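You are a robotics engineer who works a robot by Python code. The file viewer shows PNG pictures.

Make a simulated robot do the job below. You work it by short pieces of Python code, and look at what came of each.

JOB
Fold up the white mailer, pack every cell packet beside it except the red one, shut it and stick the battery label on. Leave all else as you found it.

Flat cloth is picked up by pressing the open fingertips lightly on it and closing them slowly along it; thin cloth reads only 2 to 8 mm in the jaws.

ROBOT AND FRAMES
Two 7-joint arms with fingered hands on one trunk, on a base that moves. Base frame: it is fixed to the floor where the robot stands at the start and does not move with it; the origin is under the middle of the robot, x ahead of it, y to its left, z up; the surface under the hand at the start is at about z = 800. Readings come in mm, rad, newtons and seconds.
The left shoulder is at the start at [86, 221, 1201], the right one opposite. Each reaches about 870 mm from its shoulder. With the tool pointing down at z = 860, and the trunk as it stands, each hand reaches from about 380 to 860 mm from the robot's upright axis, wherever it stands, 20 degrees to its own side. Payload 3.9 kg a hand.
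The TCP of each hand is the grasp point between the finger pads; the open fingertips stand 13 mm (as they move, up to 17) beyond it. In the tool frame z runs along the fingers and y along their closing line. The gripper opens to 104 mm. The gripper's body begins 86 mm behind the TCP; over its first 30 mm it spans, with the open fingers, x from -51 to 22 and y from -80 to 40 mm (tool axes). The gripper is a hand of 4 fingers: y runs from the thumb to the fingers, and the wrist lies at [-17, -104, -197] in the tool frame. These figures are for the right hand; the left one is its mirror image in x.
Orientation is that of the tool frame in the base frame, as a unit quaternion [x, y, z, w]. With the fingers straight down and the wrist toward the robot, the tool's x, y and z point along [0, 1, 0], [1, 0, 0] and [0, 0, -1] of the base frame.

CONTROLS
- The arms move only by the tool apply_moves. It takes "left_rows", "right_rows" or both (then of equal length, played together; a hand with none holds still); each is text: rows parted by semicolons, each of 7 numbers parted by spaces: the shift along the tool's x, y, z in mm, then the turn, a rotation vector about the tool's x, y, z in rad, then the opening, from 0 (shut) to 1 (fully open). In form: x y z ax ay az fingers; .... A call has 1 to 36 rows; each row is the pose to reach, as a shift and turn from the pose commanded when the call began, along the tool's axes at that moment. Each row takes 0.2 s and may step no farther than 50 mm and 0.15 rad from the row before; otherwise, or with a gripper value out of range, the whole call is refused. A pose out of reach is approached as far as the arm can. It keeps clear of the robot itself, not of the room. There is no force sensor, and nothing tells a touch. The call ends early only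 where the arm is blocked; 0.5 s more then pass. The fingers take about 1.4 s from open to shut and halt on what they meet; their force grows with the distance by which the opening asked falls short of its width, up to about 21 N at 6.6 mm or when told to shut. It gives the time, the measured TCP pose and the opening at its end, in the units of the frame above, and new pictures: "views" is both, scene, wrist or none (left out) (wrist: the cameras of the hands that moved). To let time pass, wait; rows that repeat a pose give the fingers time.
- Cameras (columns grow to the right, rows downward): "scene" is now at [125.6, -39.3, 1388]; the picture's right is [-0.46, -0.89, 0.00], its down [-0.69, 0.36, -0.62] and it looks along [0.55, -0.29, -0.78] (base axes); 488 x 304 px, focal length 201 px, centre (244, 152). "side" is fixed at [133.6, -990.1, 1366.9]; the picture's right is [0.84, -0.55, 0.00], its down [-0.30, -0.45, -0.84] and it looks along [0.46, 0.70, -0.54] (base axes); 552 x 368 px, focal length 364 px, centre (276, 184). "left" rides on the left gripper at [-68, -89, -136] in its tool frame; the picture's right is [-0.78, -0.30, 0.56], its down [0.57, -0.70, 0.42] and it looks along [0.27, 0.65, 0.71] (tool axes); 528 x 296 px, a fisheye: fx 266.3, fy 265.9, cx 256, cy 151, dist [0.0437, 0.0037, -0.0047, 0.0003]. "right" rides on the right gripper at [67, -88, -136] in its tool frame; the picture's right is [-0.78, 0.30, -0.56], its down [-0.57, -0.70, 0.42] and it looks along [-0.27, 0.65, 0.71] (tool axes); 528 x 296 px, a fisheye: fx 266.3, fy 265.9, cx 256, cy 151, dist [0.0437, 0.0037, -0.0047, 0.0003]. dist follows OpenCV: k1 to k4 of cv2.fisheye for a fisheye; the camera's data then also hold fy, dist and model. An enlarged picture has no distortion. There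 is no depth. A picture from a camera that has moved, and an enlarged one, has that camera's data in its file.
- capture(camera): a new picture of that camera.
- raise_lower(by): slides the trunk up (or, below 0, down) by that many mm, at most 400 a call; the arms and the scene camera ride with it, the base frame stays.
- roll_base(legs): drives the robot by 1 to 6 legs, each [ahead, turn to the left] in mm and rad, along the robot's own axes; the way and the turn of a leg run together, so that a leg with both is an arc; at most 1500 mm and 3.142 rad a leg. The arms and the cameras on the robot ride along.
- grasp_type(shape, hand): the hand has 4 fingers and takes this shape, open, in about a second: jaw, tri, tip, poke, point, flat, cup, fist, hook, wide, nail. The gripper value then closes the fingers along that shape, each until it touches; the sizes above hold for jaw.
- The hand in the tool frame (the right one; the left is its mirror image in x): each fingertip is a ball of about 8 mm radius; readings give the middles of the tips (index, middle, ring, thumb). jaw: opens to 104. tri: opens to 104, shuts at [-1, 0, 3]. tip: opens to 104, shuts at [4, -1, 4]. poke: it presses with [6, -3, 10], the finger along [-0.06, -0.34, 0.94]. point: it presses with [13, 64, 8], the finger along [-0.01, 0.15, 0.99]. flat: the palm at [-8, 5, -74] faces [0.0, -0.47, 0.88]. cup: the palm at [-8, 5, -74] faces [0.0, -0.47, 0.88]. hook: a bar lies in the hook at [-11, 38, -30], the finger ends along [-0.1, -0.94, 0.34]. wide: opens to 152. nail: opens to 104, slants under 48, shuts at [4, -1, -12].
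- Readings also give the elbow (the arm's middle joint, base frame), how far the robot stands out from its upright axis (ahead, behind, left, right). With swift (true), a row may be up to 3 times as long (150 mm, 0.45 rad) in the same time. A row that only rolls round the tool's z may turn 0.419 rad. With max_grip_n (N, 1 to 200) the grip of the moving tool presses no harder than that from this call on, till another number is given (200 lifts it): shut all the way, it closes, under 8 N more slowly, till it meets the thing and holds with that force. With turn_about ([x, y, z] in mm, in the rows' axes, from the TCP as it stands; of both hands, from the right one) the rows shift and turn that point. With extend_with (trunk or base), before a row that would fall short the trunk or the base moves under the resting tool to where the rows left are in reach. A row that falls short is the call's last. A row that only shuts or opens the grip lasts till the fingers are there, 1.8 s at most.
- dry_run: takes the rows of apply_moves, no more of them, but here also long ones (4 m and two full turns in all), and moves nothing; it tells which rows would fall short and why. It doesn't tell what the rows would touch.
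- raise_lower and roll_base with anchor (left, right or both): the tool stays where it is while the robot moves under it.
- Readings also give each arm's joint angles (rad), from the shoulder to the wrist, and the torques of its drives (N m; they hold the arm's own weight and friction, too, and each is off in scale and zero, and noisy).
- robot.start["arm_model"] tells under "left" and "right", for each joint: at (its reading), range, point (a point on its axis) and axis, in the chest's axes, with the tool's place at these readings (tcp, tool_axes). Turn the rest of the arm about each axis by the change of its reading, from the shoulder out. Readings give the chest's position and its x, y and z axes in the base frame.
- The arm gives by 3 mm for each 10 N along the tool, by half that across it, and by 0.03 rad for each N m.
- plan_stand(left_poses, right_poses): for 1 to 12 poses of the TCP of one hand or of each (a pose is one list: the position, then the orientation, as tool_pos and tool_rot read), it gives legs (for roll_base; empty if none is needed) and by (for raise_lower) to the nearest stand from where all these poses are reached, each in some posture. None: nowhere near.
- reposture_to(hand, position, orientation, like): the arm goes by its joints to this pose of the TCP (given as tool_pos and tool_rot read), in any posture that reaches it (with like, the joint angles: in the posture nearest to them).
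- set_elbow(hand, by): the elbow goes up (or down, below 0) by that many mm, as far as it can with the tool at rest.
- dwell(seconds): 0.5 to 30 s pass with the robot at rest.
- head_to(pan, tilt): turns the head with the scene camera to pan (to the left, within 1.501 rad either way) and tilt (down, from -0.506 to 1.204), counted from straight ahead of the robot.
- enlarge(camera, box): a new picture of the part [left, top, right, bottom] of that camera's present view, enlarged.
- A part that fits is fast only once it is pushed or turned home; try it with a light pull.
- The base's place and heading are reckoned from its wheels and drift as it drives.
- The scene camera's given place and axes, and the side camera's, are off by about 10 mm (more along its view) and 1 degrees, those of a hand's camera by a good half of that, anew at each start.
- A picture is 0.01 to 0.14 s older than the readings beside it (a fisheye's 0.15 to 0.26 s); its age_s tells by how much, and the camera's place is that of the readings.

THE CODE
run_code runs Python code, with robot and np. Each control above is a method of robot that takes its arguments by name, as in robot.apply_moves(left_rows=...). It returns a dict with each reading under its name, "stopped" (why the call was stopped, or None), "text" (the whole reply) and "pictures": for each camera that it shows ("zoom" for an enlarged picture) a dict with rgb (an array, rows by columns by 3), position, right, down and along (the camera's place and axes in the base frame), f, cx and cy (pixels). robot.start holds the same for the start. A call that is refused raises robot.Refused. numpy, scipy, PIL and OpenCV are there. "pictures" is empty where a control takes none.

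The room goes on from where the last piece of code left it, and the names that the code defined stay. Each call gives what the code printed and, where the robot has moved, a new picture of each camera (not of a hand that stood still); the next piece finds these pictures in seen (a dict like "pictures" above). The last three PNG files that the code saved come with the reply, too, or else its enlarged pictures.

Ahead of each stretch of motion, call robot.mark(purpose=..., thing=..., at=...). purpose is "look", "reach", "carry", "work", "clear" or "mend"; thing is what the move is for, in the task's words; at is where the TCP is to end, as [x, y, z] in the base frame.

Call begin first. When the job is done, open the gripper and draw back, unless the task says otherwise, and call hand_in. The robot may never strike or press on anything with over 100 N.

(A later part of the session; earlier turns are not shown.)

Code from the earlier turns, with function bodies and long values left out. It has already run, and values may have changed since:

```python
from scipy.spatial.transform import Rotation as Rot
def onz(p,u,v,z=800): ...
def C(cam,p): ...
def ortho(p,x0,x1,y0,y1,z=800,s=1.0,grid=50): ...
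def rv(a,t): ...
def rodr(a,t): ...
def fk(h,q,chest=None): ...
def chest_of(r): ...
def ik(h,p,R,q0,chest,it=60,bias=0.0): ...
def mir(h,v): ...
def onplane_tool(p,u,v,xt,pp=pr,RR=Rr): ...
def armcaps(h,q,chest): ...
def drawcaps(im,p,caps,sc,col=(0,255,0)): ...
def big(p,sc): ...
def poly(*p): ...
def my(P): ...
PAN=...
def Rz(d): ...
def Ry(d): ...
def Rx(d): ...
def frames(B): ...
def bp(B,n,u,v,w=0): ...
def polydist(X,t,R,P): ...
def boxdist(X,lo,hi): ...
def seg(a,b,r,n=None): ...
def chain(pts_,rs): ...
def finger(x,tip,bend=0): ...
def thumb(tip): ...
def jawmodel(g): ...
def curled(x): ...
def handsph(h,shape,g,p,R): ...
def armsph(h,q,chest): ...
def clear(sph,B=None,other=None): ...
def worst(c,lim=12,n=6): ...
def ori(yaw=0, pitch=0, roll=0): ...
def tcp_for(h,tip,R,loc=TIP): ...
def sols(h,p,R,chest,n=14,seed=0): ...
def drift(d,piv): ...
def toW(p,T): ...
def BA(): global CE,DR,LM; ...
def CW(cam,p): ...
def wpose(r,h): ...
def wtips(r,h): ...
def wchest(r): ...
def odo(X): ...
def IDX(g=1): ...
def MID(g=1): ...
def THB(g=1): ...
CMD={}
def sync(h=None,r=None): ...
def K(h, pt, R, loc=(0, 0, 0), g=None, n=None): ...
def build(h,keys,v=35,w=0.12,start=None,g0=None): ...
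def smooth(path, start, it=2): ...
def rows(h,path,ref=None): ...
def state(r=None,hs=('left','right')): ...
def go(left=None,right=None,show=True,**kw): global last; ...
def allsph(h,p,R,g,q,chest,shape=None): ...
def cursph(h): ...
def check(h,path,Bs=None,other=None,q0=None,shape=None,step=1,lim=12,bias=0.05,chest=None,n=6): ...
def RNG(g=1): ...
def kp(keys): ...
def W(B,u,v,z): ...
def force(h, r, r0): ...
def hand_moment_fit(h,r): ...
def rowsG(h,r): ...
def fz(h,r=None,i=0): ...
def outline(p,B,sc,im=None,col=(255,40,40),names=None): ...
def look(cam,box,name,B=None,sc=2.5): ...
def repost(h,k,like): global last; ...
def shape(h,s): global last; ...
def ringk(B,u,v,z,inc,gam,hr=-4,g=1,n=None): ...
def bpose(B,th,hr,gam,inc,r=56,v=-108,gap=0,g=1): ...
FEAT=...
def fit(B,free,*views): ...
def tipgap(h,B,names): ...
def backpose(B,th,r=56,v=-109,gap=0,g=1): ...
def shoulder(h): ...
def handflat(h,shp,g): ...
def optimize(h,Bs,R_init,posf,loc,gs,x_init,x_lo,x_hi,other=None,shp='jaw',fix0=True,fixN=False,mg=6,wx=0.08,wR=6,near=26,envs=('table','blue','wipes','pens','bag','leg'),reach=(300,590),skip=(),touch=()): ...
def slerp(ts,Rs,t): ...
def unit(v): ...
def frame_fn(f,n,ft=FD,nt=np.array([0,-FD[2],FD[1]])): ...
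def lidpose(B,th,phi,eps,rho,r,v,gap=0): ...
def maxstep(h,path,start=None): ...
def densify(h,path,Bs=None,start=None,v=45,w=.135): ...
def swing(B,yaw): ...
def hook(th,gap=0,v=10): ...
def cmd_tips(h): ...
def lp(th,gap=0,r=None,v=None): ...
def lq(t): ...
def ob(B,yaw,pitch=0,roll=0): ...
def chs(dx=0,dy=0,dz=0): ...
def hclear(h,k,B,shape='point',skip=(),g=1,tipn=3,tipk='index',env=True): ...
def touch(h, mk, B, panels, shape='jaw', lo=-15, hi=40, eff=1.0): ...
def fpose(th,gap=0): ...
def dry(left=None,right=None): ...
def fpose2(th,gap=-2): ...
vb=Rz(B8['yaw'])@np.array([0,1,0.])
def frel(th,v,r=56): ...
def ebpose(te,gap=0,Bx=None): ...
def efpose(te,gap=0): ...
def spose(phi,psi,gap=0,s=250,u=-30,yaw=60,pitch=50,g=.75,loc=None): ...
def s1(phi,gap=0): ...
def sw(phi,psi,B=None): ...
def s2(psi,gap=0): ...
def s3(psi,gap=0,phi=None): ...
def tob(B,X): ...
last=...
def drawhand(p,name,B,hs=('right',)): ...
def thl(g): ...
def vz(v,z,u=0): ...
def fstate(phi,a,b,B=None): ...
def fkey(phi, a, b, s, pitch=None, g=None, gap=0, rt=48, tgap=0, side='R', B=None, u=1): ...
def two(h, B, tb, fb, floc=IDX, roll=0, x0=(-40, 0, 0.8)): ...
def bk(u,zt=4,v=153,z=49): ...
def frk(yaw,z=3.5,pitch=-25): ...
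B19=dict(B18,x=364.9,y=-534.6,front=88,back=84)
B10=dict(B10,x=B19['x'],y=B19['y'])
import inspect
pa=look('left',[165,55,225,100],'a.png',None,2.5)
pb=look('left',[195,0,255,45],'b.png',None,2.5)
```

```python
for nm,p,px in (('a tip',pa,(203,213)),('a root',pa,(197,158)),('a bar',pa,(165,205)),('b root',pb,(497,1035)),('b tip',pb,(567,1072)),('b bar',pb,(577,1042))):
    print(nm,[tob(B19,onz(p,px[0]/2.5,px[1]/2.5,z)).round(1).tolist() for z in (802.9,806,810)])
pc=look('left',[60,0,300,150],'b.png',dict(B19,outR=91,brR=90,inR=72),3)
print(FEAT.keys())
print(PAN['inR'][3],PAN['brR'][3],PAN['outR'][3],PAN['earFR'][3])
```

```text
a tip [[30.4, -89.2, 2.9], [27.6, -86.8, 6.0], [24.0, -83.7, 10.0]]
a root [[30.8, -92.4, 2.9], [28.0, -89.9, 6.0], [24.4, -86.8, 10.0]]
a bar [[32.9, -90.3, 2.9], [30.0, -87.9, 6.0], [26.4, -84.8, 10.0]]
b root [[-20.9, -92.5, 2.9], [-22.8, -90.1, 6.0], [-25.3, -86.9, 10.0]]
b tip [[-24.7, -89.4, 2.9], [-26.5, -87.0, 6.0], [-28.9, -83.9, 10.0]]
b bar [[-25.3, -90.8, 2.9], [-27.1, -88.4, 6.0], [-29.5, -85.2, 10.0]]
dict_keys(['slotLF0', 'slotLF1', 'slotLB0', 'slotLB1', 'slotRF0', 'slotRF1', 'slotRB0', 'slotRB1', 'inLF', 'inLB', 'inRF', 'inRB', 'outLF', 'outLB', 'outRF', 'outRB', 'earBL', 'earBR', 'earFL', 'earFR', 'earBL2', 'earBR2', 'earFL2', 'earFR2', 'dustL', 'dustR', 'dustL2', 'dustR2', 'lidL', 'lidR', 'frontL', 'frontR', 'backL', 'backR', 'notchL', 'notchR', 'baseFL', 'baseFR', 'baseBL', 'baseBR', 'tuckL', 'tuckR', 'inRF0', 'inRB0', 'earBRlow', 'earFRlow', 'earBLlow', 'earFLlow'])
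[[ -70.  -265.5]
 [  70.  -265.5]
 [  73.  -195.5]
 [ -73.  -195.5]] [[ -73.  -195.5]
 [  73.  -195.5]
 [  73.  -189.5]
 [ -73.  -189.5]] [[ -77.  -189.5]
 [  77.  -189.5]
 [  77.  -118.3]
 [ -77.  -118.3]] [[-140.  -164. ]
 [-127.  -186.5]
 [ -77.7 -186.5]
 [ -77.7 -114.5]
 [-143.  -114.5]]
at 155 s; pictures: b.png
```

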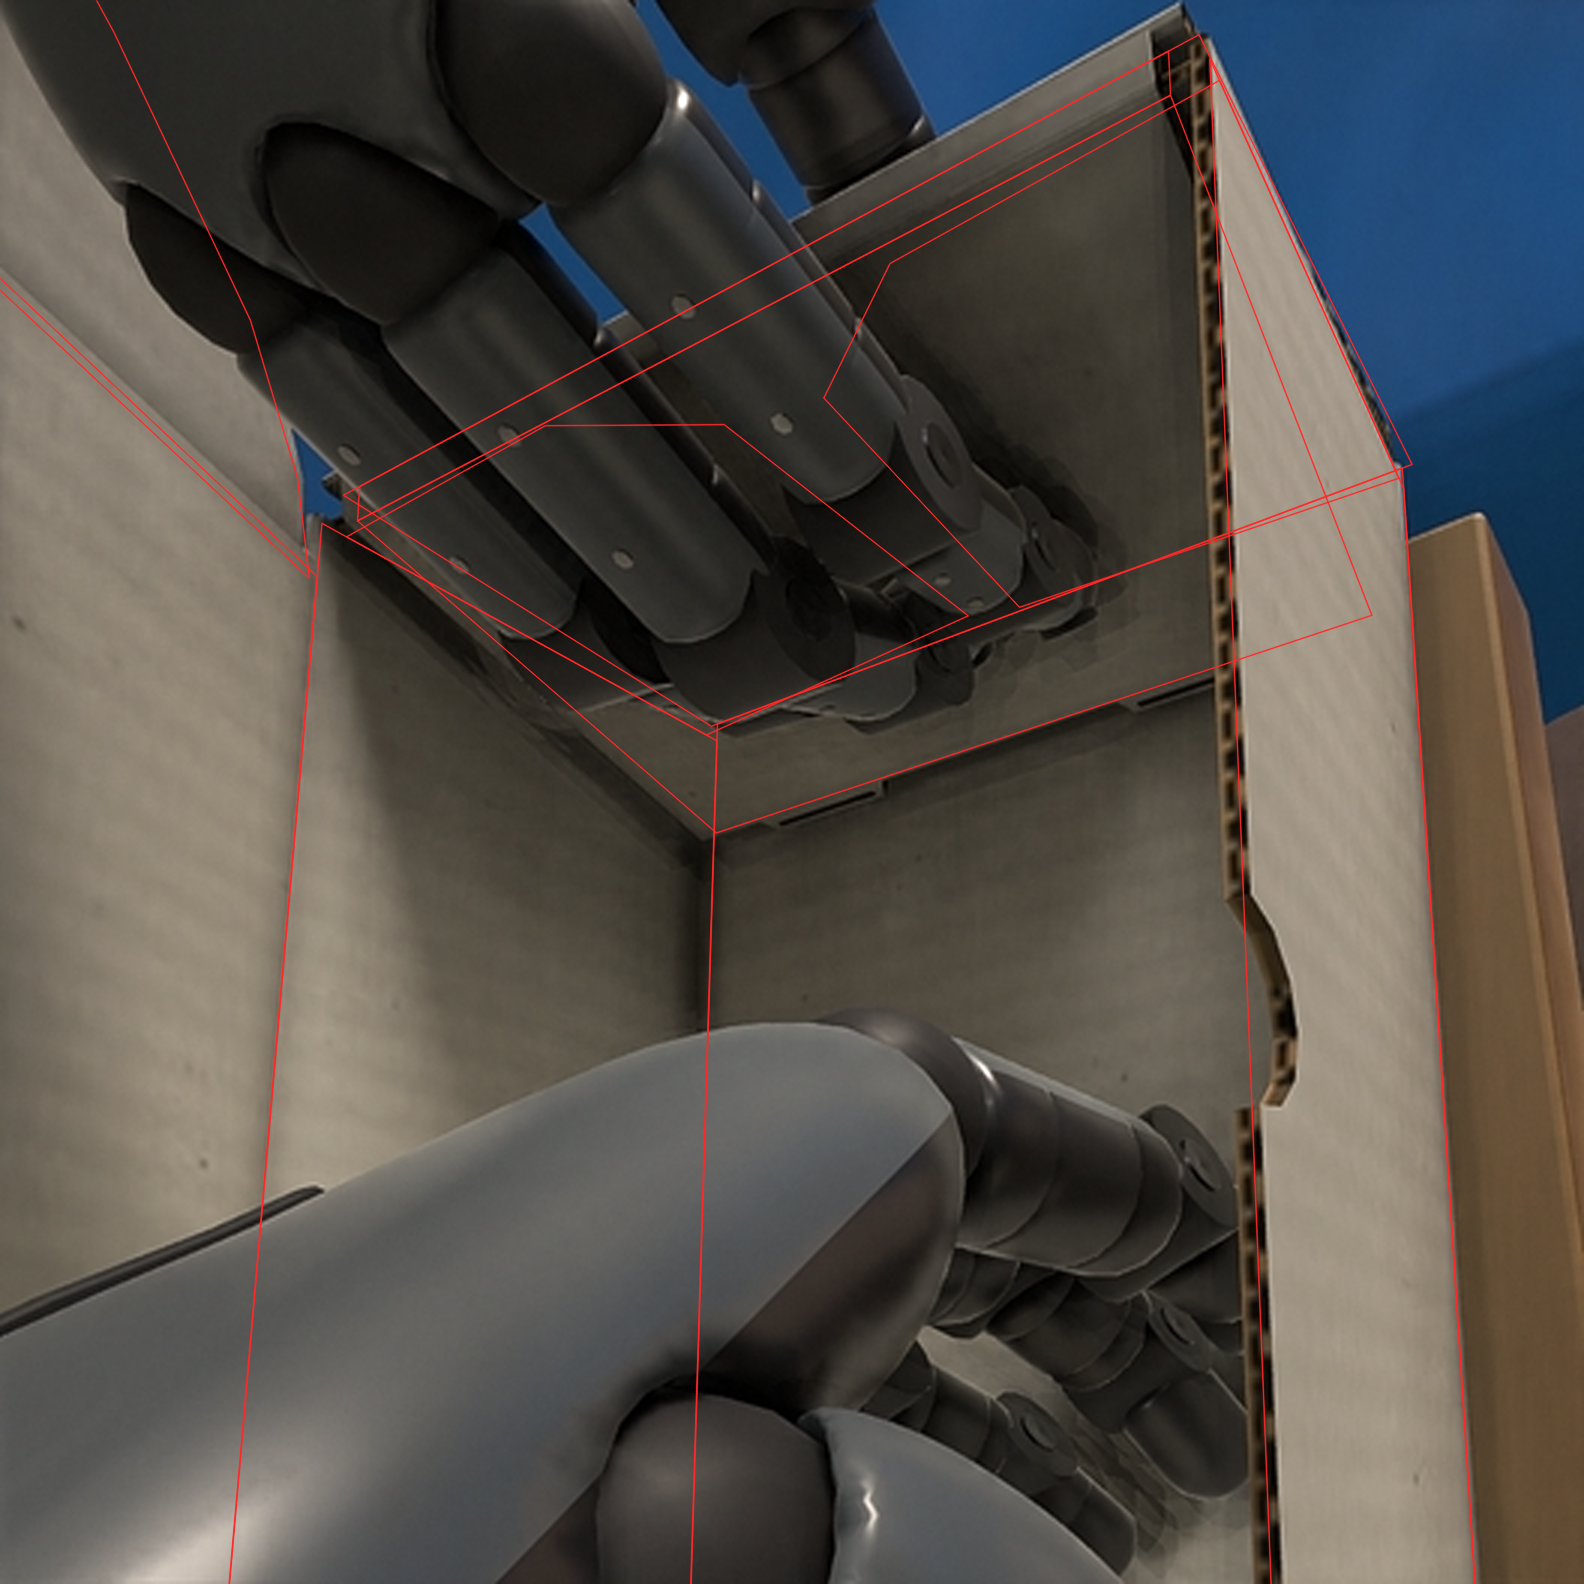

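```python
B20=dict(B19,outR=91,brR=90,inR=72,earFR=90,earBR=90)
p0,R0=CMD['right']
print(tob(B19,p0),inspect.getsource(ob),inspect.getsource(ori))
thloc=np.array([-0.3,-13.6,1.7])
T0=p0+R0@thloc
print(tob(B19,T0))
for pit in (1,8,14,20):
    k=K('right',T0,ob(B10,90,pit),thloc,g=0.2,n=1)
    print(pit,tob(B19,k['p']).round(1),hclear('right',k,B20,'jaw',tipn=0)[:6])
```

```text
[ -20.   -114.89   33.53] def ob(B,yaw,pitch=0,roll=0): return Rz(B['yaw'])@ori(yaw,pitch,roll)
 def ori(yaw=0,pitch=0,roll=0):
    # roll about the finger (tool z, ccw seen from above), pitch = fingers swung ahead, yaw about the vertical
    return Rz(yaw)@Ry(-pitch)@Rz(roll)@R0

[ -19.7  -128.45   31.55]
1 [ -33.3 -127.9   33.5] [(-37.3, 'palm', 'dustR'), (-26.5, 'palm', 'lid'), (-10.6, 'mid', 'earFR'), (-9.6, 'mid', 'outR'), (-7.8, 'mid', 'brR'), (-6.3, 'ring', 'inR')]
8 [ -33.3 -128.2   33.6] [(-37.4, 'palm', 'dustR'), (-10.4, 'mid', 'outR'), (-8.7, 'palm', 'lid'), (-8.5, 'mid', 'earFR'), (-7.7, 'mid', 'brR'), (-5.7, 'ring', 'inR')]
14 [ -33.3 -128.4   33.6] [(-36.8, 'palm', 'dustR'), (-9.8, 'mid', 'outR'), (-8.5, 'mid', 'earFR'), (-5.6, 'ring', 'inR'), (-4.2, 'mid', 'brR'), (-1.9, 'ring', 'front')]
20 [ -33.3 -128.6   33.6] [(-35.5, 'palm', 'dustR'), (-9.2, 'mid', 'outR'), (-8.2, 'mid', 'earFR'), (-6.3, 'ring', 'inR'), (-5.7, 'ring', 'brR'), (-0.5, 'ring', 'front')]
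at 155 s; pictures: none, as the robot has not moved
```

```python
R0=np.array([[0,1,0],[1,0,0],[0,0,-1.]])
import types
used=set()
def names(co):
    s=set(co.co_names)
    for c in co.co_consts:
        if isinstance(c,types.CodeType): s|=names(c)
    return s
G=globals()
for n_,f_ in list(G.items()):
    if isinstance(f_,types.FunctionType) and f_.__globals__ is G: used|=names(f_.__code__)
print(sorted(n_ for n_ in used if n_ in G and not isinstance(G[n_],(types.FunctionType,types.ModuleType))))
print(sorted(n_ for n_,f_ in G.items() if isinstance(f_,types.FunctionType) and f_.__globals__ is G))
pc_,Rc_=CMD['right']
print(np.degrees(Rot.from_matrix(ob(B10,90,0).T@Rc_).as_rotvec()))
for pit in (1,8,14,20):
    k=K('right',T0,ob(B10,90,pit),thloc,g=0.2,n=1)
    print(pit,tob(B19,k['p']).round(1),hclear('right',k,B20,'jaw',tipn=0)[:6])
```

```text
['AM', 'B10', 'B13', 'B15', 'B3', 'B5', 'B6', 'B7', 'B8', 'B9', 'Bl', 'CARD', 'CE', 'CMD', 'DR', 'ENV', 'FEAT', 'FM', 'GF', 'GP', 'GRIP', 'HM', 'IX0', 'LM', 'OBS', 'OFF', 'PALM', 'PAN', 'R0', 'RB', 'RPU', 'Rot', 'SHAPE', 'STAND', 'Slerp', 'T', 'TB', 'TH0', 'TT', 'TW', 'cams', 'ch0', 'last', 'lil_matrix', 'pitch', 'piv', 'r_', 'robot', 'roll', 's', 'yaw']
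['BA', 'C', 'CW', 'IDX', 'K', 'MID', 'RNG', 'Rx', 'Ry', 'Rz', 'THB', 'W', 'add', 'allsph', 'armcaps', 'armsph', 'backpose', 'big', 'bk', 'boxdist', 'bp', 'bpose', 'build', 'chain', 'check', 'chest_of', 'chs', 'clear', 'cmd_tips', 'corr', 'curled', 'cursph', 'densify', 'drawcaps', 'drawhand', 'drift', 'dry', 'ebpose', 'efpose', 'f', 'fakezoom', 'finger', 'fit', 'fk', 'fkey', 'force', 'fpose', 'fpose2', 'frame_fn', 'frames', 'frel', 'frk', 'fstate', 'fz', 'go', 'hand_moment_fit', 'handflat', 'handsph', 'hclear', 'hook', 'ik', 'jawmodel', 'kp', 'lidpose', 'look', 'lp', 'lq', 'maxstep', 'mir', 'mk', 'my', 'names', 'ob', 'odo', 'onplane_tool', 'onz', 'optimize', 'ori', 'ortho', 'outline', 'poly', 'polydist', 'pose', 'proj', 'ray', 'repost', 'ringk', 'rodr', 'rows', 'rowsG', 'rv', 's1', 's2', 's3', 'save', 'seg', 'shape', 'sheet', 'shoulder', 'slerp', 'smooth', 'sols', 'spose', 'state', 'sw', 'swing', 'sync', 'tcp_for', 'thl', 'thumb', 'tipgap', 'tips', 'toW', 'tob', 'touch', 'tri', 'two', 'unit', 'vz', 'wchest', 'worst', 'wpose', 'wtips', 'zoom']
[-1.17 -0.    0.  ]
1 [ -20.  -114.9   33.5] [(-8.3, 'mid', 'inR'), (2.5, 'palm', 'dustR'), (5.5, 'thumb', 'outR'), (8.2, 'ring', 'earBR'), (8.3, 'mid', 'earFR'), (18.6, 'index', 'base')]
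8 [ -20.  -115.2   35.1] [(-7.2, 'index', 'inR'), (5.4, 'thumb', 'outR'), (7.7, 'ring', 'earBR'), (8.3, 'index', 'earFR'), (10.2, 'palm', 'dustR'), (15.3, 'index', 'brR')]
14 [ -20.  -115.7   36.5] [(-6.6, 'index', 'inR'), (5.2, 'thumb', 'outR'), (6.9, 'ring', 'earBR'), (7.9, 'index', 'earFR'), (10.7, 'index', 'brR'), (19.0, 'palm', 'dustR')]
20 [ -20.  -116.2   37.8] [(-6.6, 'ring', 'inR'), (5.0, 'thumb', 'outR'), (5.7, 'ring', 'earBR'), (6.4, 'index', 'brR'), (7.1, 'mid', 'earFR'), (21.3, 'thumb', 'base')]
at 155 s; pictures: none, as the robot has not moved
```

```python
k=K('right',T0,ob(B10,90,15),thloc,g=0,n=4)
path=build('right',[k])
if dry(right=path):
    robot.mark(purpose='work',thing='right inner wall of the mailer',at=odo(k['p']))
    go(right=path)
    print([tob(B19,t).round(1).tolist() for t in wtips(last,'right')]); print(last['text'][-600:])
    look('left',[60,0,300,150],'b.png',None,2.5)
```

```text
dry: every row is in reach
right tcp [ 337.5 -648.7  834.8] err [-0.1  0.2 -1.9] rot err [-0.3  0.  -0.2] w 15.5 q [ 0.08  1.15 -0.34  2.01  1.9  -1.08 -1.18] el [19.9, -911.3, 1068.4] 
   tips [[330.4, -635.8, 834.4], [349.4, -635.9, 836.4], [369.1, -635.9, 839.9], [337.1, -657.4, 831.9]] loc [[8.0, 11.9, 3.5], [-11.0, 13.5, 1.9], [-30.6, 15.7, -1.2], [-0.2, -9.2, 0.6]] tau [7.79, 8.08, 8.23, 5.43, 0.55, 0.72, 0.06]
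chest z 1192.4 clock 156.6 stopped None
[[-28.1, -103.1, 34.4], [-9.1, -102.1, 36.4], [10.5, -100.8, 39.9], [-20.0, -124.3, 31.9]]
9, 3.5], [-11.0, 13.5, 1.9], [-30.6, 15.7, -1.2], [-0.2, -9.2, 0.6]]
right_joint angles: [0.08, 1.154, -0.335, 2.009, 1.904, -1.075, -1.183]
right_joint torques: [7.79, 8.08, 8.23, 5.43, 0.55, 0.72, 0.06]
right_elbow: [19.9, -911.3, 1068.4]
right joints allow a turn about the tool's z of: [2.793, -2.618]
trunk travel left (down, up): [-647.0, 293.0]
robot x, y, heading: [-86.4, -428.5, -0.017]
stands out: [485.0, 235.0, 399.0, 561.0]
chest position: [-86.7, -429.2, 1192.4]
chest axes: [[0.9998, -0.0179, 0.0011], [0.0179, 0.9998, 0.0006], [-0.0011, -0.0006, 1.0]]
head pan, tilt: [-0.152, 1.002]
at 157 s; pictures: scene, right, side, b.png
```

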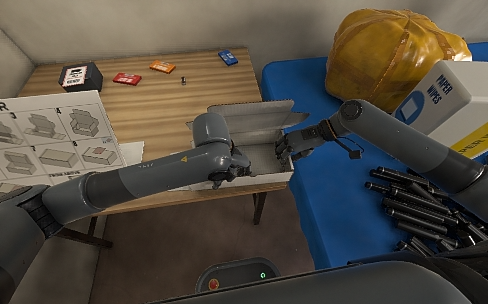

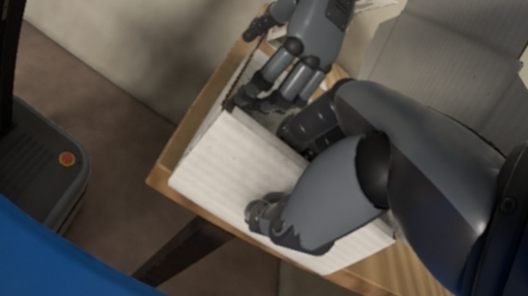

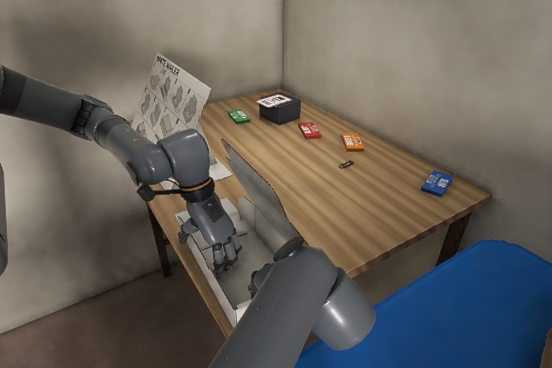

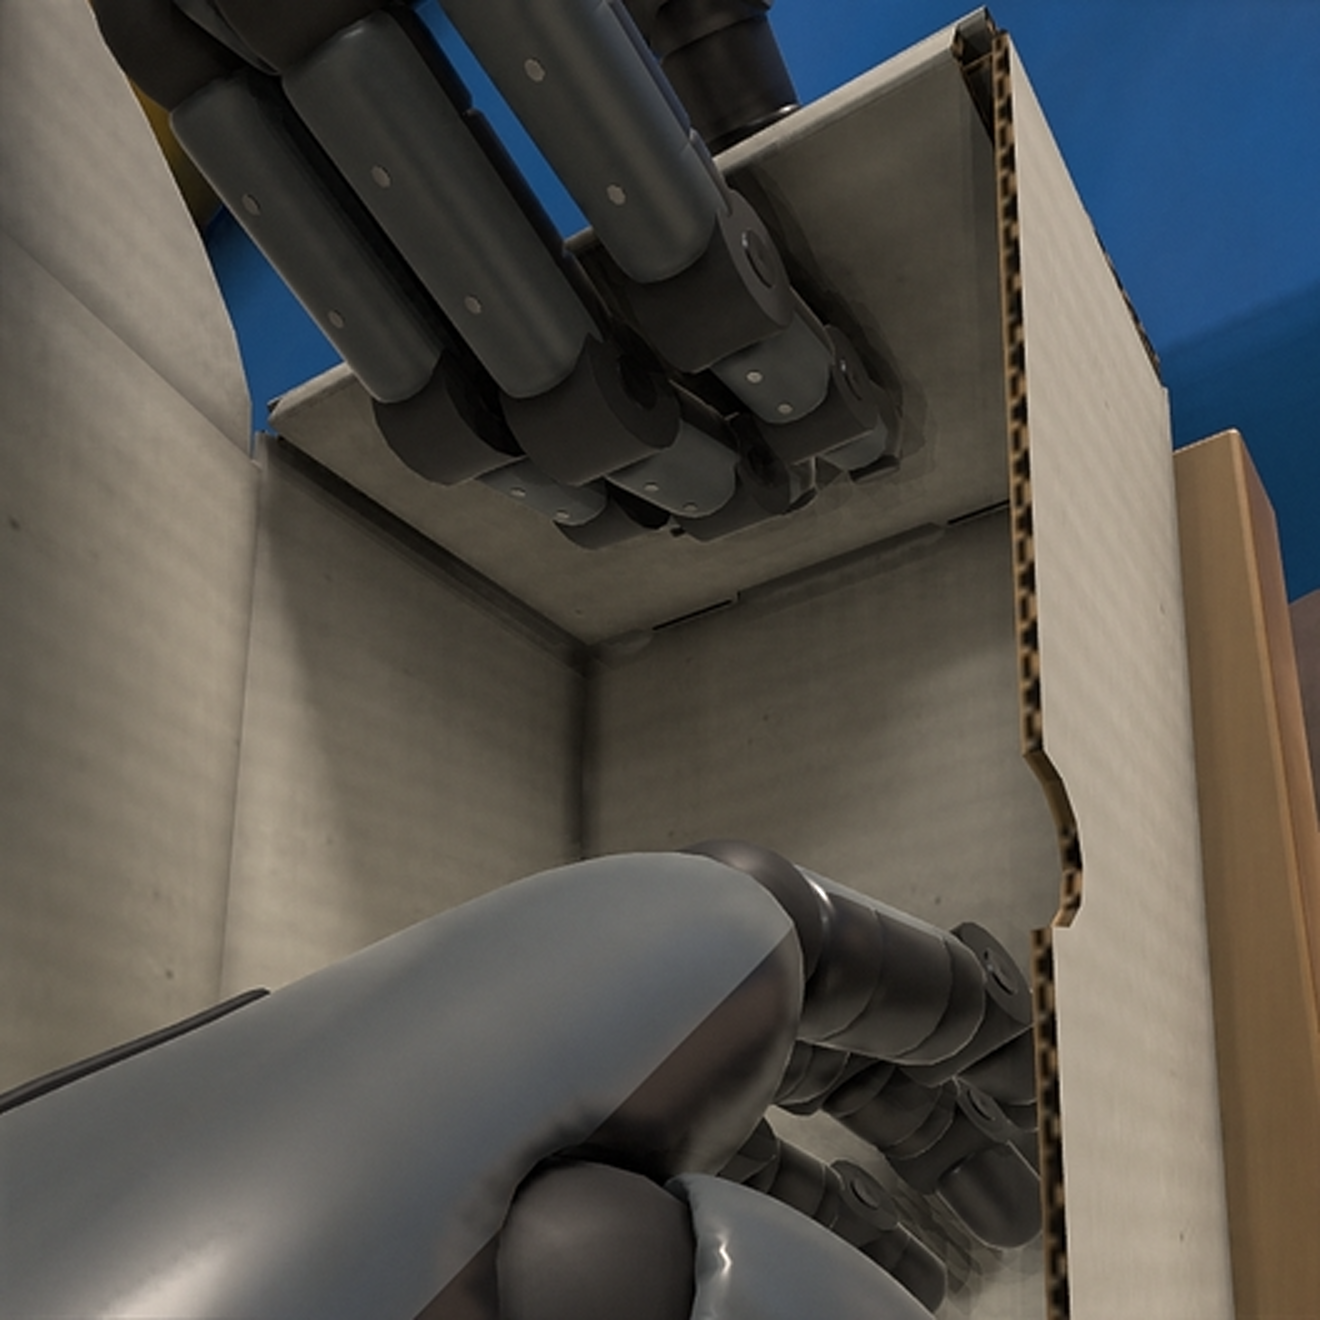

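```python
za=look('left',[140,25,215,75],'a.png',None,2.5)
zb=look('left',[60,0,300,150],'b.png',dict(B19,outR=91,brR=70,inR=103),2.5)
zc=look('left',[215,0,300,30],'c.png',None,2.5)
print(last['text'][:400])
```

```text
clock: 156.6
left_tool_pos: [305.7, -458.0, 834.4]
left_tool_rot: [0.958, 0.209, -0.043, -0.193]
left_gripper_width: 81.8
left_shape: jaw
left_fingertips: [[-10.7, 50.9, 3.5], [11.1, 46.9, 3.6], [32.0, 42.4, 1.4], [-0.3, -50.2, 2.5]]
left_joint angles: [0.764, 0.6, -1.175, 2.098, 0.845, -1.461, 0.375]
left_joint torques: [7.05, 2.06, 2.0, 2.3, 0.13, -1.05, 0.09]
left_elbow: [208.1, -97.3, 1023.5]
at 157 s; pictures: a.png, b.png, c.png
```

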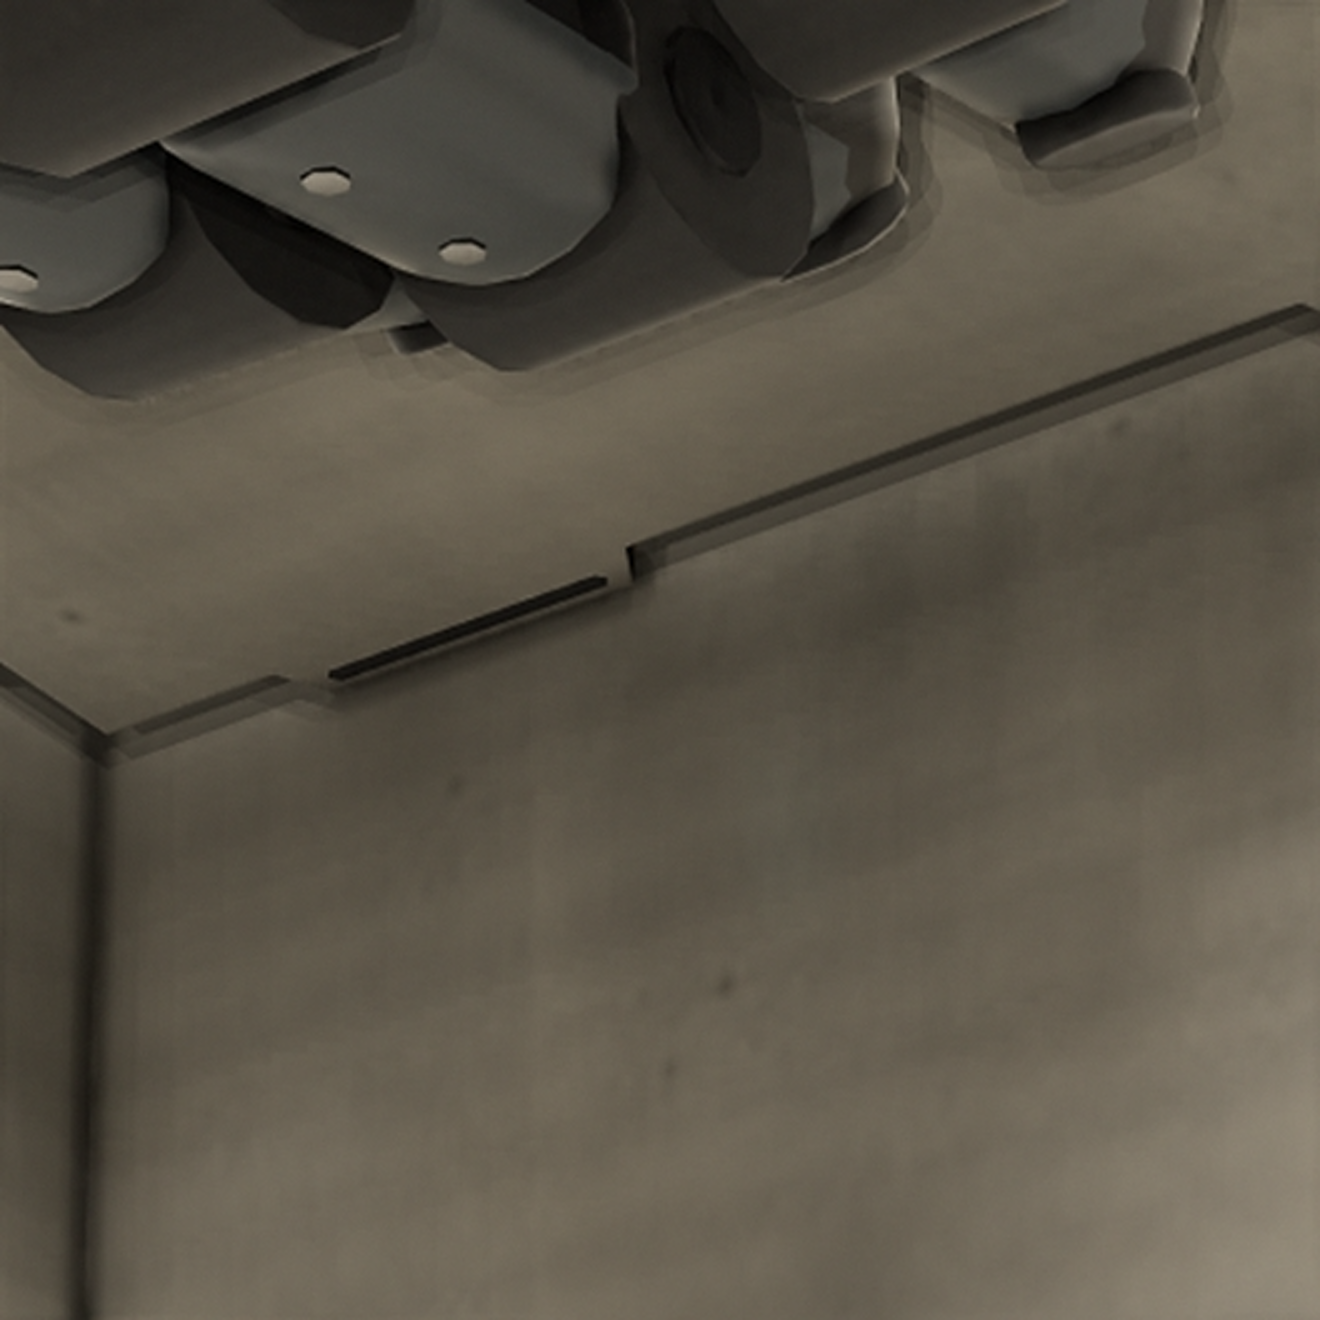

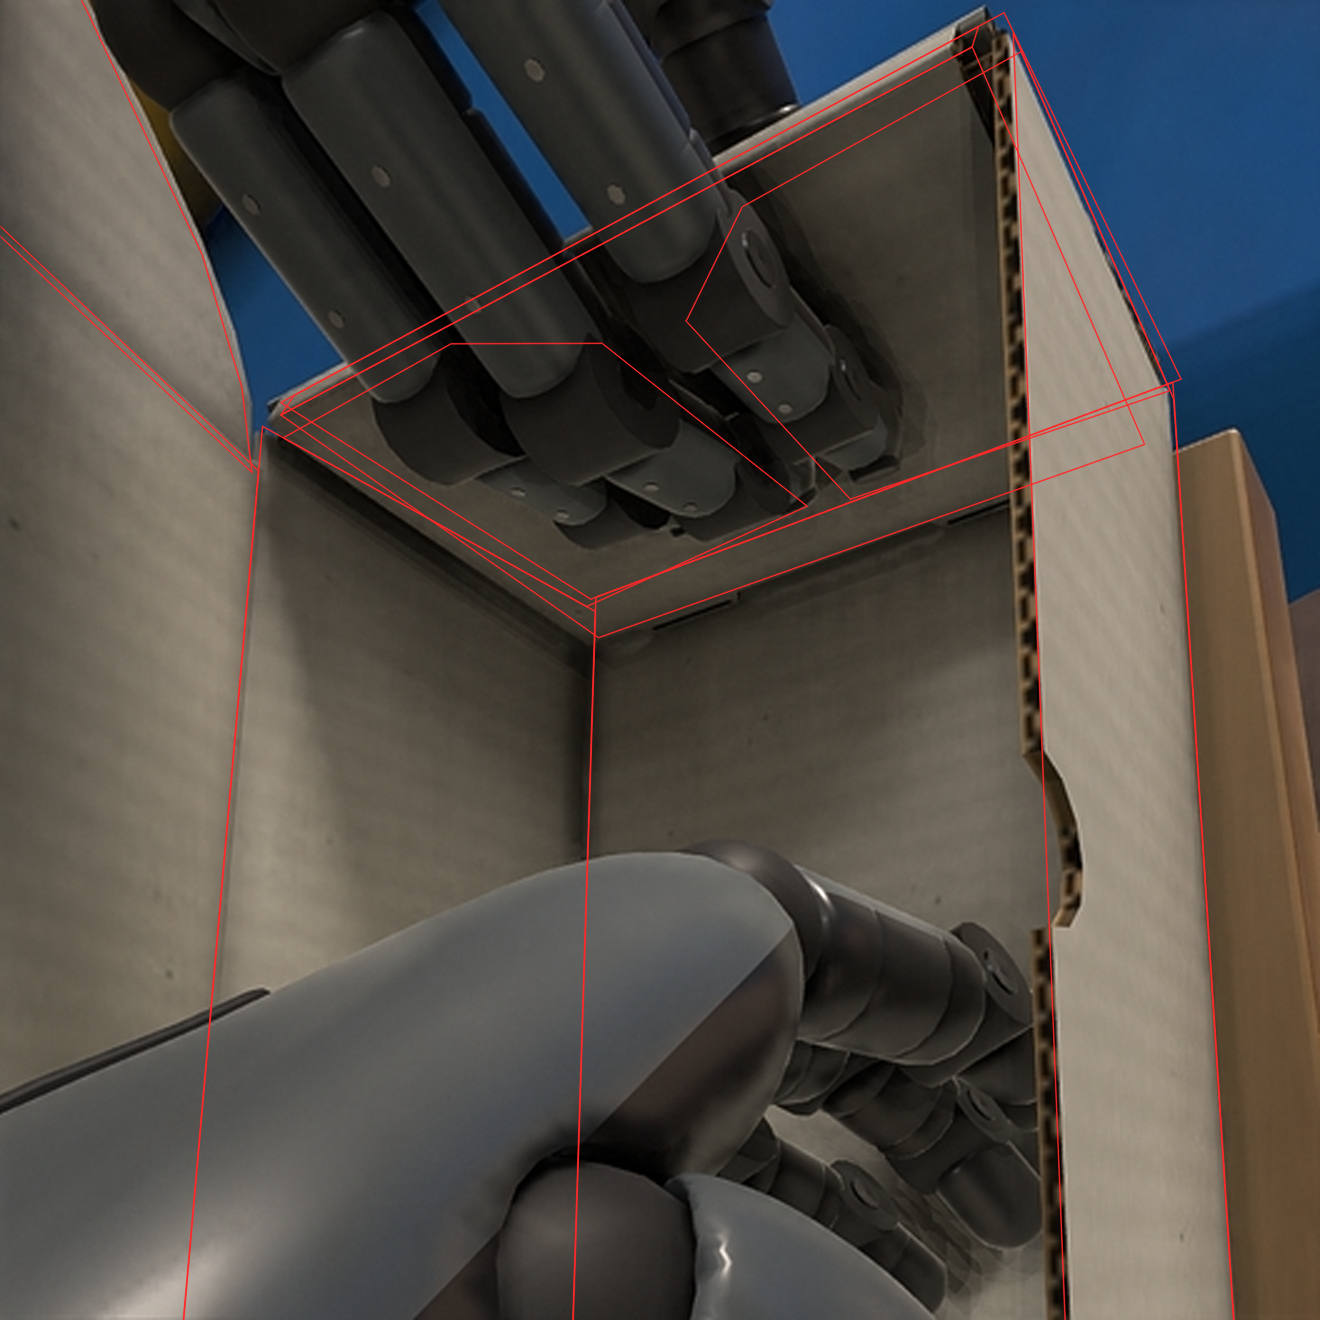

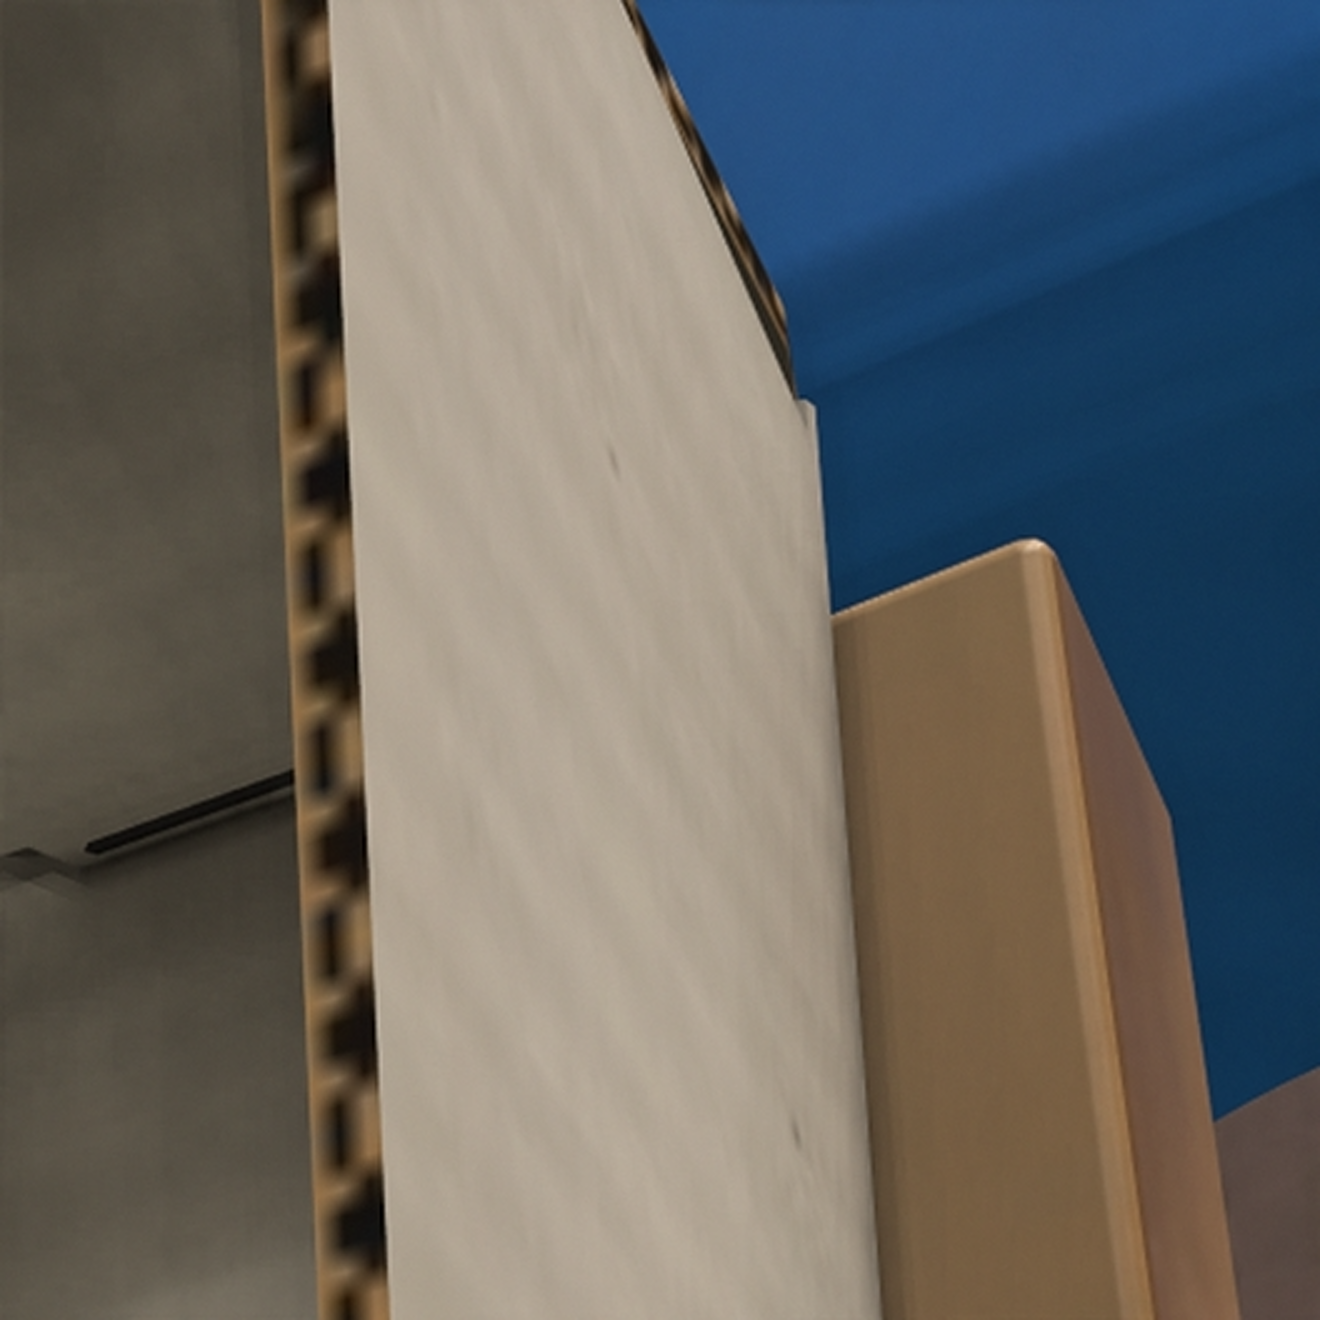

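```python
B21=dict(B19,outR=91,brR=65,inR=107,earFR=90,earBR=90)
Tn=T0-2*vb
k=K('right',Tn,ob(B10,90,24),thloc,g=0,n=3)
print(tob(B19,k['p']).round(1),hclear('right',dict(k,g=.08),B21,'jaw',tipn=3)[:6])
path=build('right',[k])
check('right',path,B21,cursph('left'),step=3)
if dry(right=path):
    robot.mark(purpose='work',thing='right inner wall of the mailer',at=odo(k['p']))
    go(right=path)
    print([tob(B19,t).round(1).tolist() for t in wtips(last,'right')])
    look('left',[60,0,300,150],'b.png',None,2.5);za=look('left',[140,25,215,75],'a.png',None,2.5)
```

```text
[ -20.  -118.7   38.6] [(-9.6, 'ring', 'inR'), (-2.8, 'ring', 'earBR'), (-2.6, 'index', 'brR'), (-1.2, 'mid', 'earFR'), (0.2, 'ring', 'outR'), (21.8, 'thumb', 'base')]
0 [ 338. -650.  837.] [ 0.1  1.1 -0.3  2.   2.  -1.1 -1.2]  index/inR:-9 mid/inR:-9 ring/inR:-8 ring/earBR:-4 thumb/outR:-4 mid/earFR:-3
2 [ 337. -652.  839.] [ 0.   1.  -0.2  1.9  2.  -1.2 -1.3]  mid/inR:-10 index/inR:-10 ring/inR:-9 ring/earBR:-7 index/brR:-5 mid/brR:-5
dry: every row is in reach
right tcp [ 337.6 -650.3  836.7] err [ 0.2  1.5 -1.9] rot err [-0.3 -0.4 -0. ] w 10.4 q [ 0.03  1.08 -0.26  1.92  2.05 -1.13 -1.35] el [10.0, -905.3, 1052.1] 
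   tips [[330.0, -636.7, 837.7], [349.8, -636.3, 838.2], [368.9, -638.9, 843.5], [337.2, -657.0, 832.7]] loc [[8.5, 12.4, 4.3], [-11.3, 14.1, 4.6], [-30.5, 14.9, -0.7], [0.0, -7.8, 1.0]] tau [9.52, 9.6, 9.35, 5.51, 1.07, 0.41, 0.14]
chest z 1192.4 clock 157.6 stopped None
[[-28.4, -104.1, 37.7], [-8.6, -102.4, 38.2], [10.5, -103.8, 43.5], [-19.9, -123.9, 32.7]]
at 158 s; pictures: scene, right, side, b.png, a.png
```

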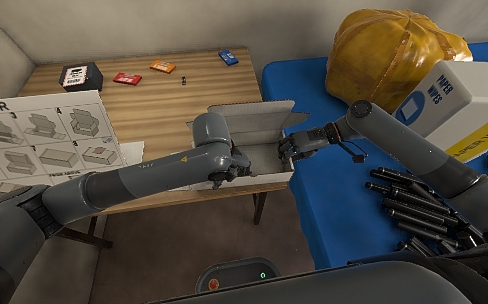

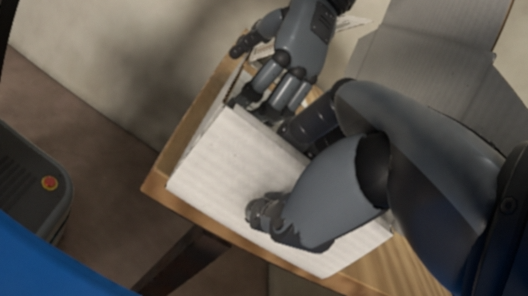

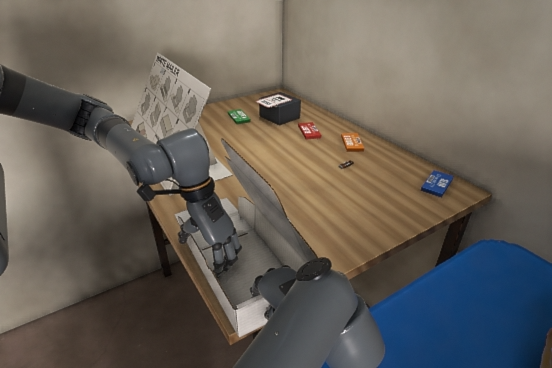

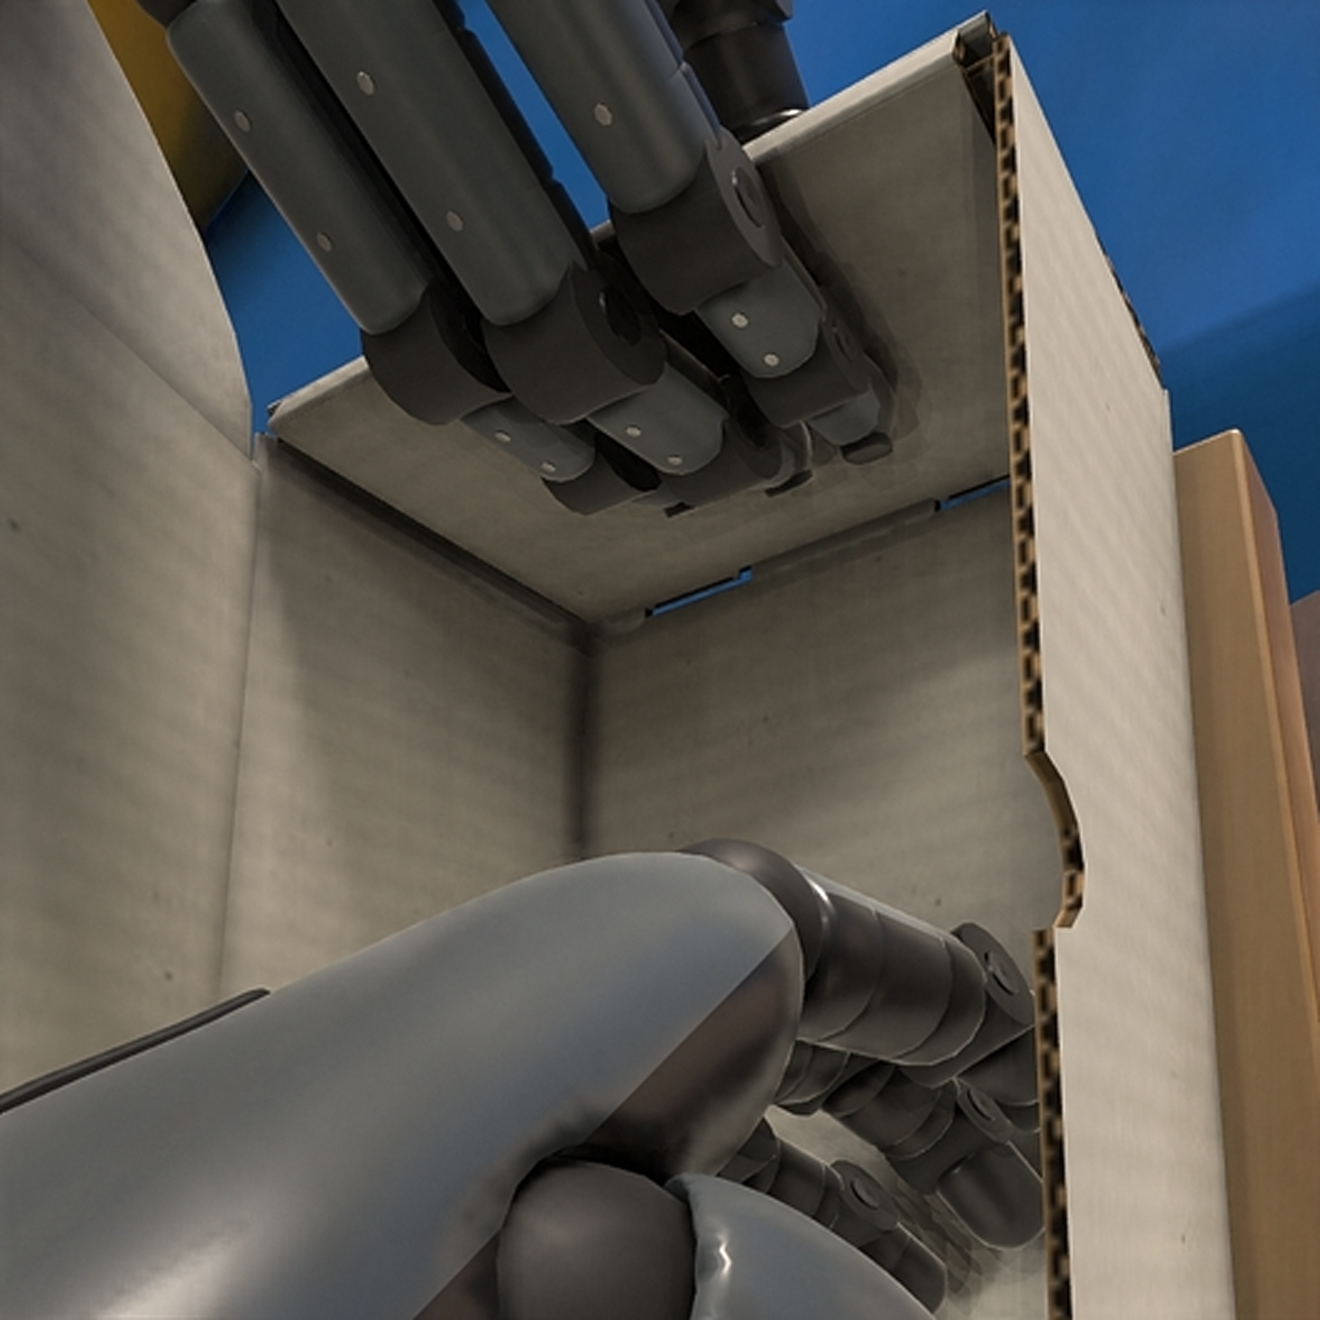

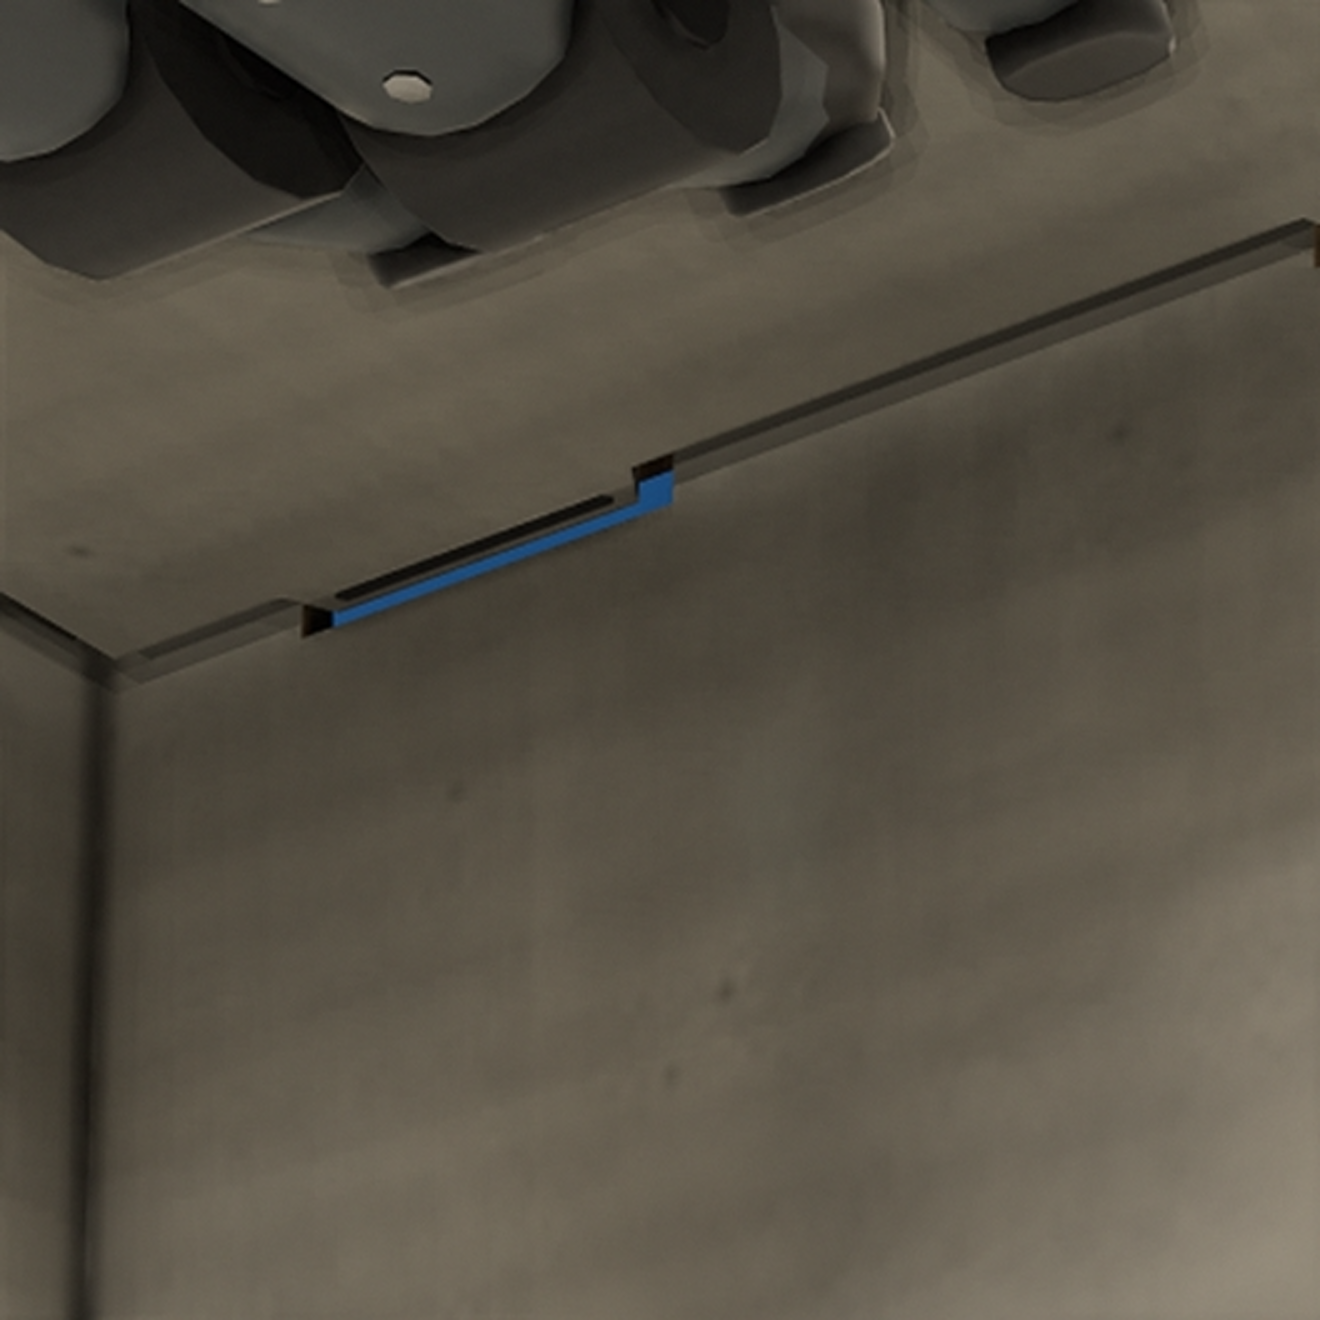

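```python
k=K('right',W(B19,-20,-117.5,32.5),ob(B10,90,4),g=0,n=4)
path=build('right',[k])
if dry(right=path):
    robot.mark(purpose='work',thing='right tabs into their slots',at=odo(k['p']))
    go(right=path)
    print([tob(B19,t).round(1).tolist() for t in wtips(last,'right')]); print([l for l in last['text'].split('\n') if 'click' in l.lower() or 'hear' in l.lower()], [k_ for k_ in last if k_ not in ('text',)])
    look('left',[60,0,300,150],'b.png',None,2.5);za=look('left',[140,25,215,75],'a.png',None,2.5)
```

```text
dry: every row is in reach
right tcp [ 336.4 -648.   835.5] err [-1.1  2.6  3. ] rot err [-0.1 -0.2 -0.2] w 10.4 q [ 0.17  1.21 -0.45  2.1   1.7  -1.06 -0.98] el [36.8, -917.7, 1088.0] 
   tips [[329.6, -636.3, 832.4], [348.1, -636.1, 833.8], [368.3, -637.6, 837.2], [336.1, -656.9, 834.0]] loc [[7.6, 11.0, 3.8], [-10.9, 12.5, 2.6], [-31.1, 12.6, -0.7], [-0.3, -9.0, 0.9]] tau [6.55, 9.42, 6.26, 2.07, -1.06, 0.23, -0.05]
chest z 1195.6 clock 159.0 stopped None
[[-28.9, -103.7, 32.4], [-10.4, -102.4, 33.8], [9.8, -102.5, 37.2], [-21.0, -123.9, 34.0]]
[] ['stopped', 'clock', 'left_tool_pos', 'left_tool_rot', 'left_gripper_width', 'left_shape', 'left_fingertips', 'left_joint angles', 'left_joint torques', 'left_elbow', 'right_tool_pos', 'right_tool_rot', 'right_gripper_width', 'right_shape', 'right_fingertips', 'right_joint angles', 'right_joint torques', 'right_elbow', "right joints allow a turn about the tool's z of", 'trunk travel left (down, up)', 'robot x, y, heading', 'stands out', 'chest position', 'chest axes', 'head pan, tilt', 'pictures']
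at 159 s; pictures: scene, right, side, b.png, a.png
```

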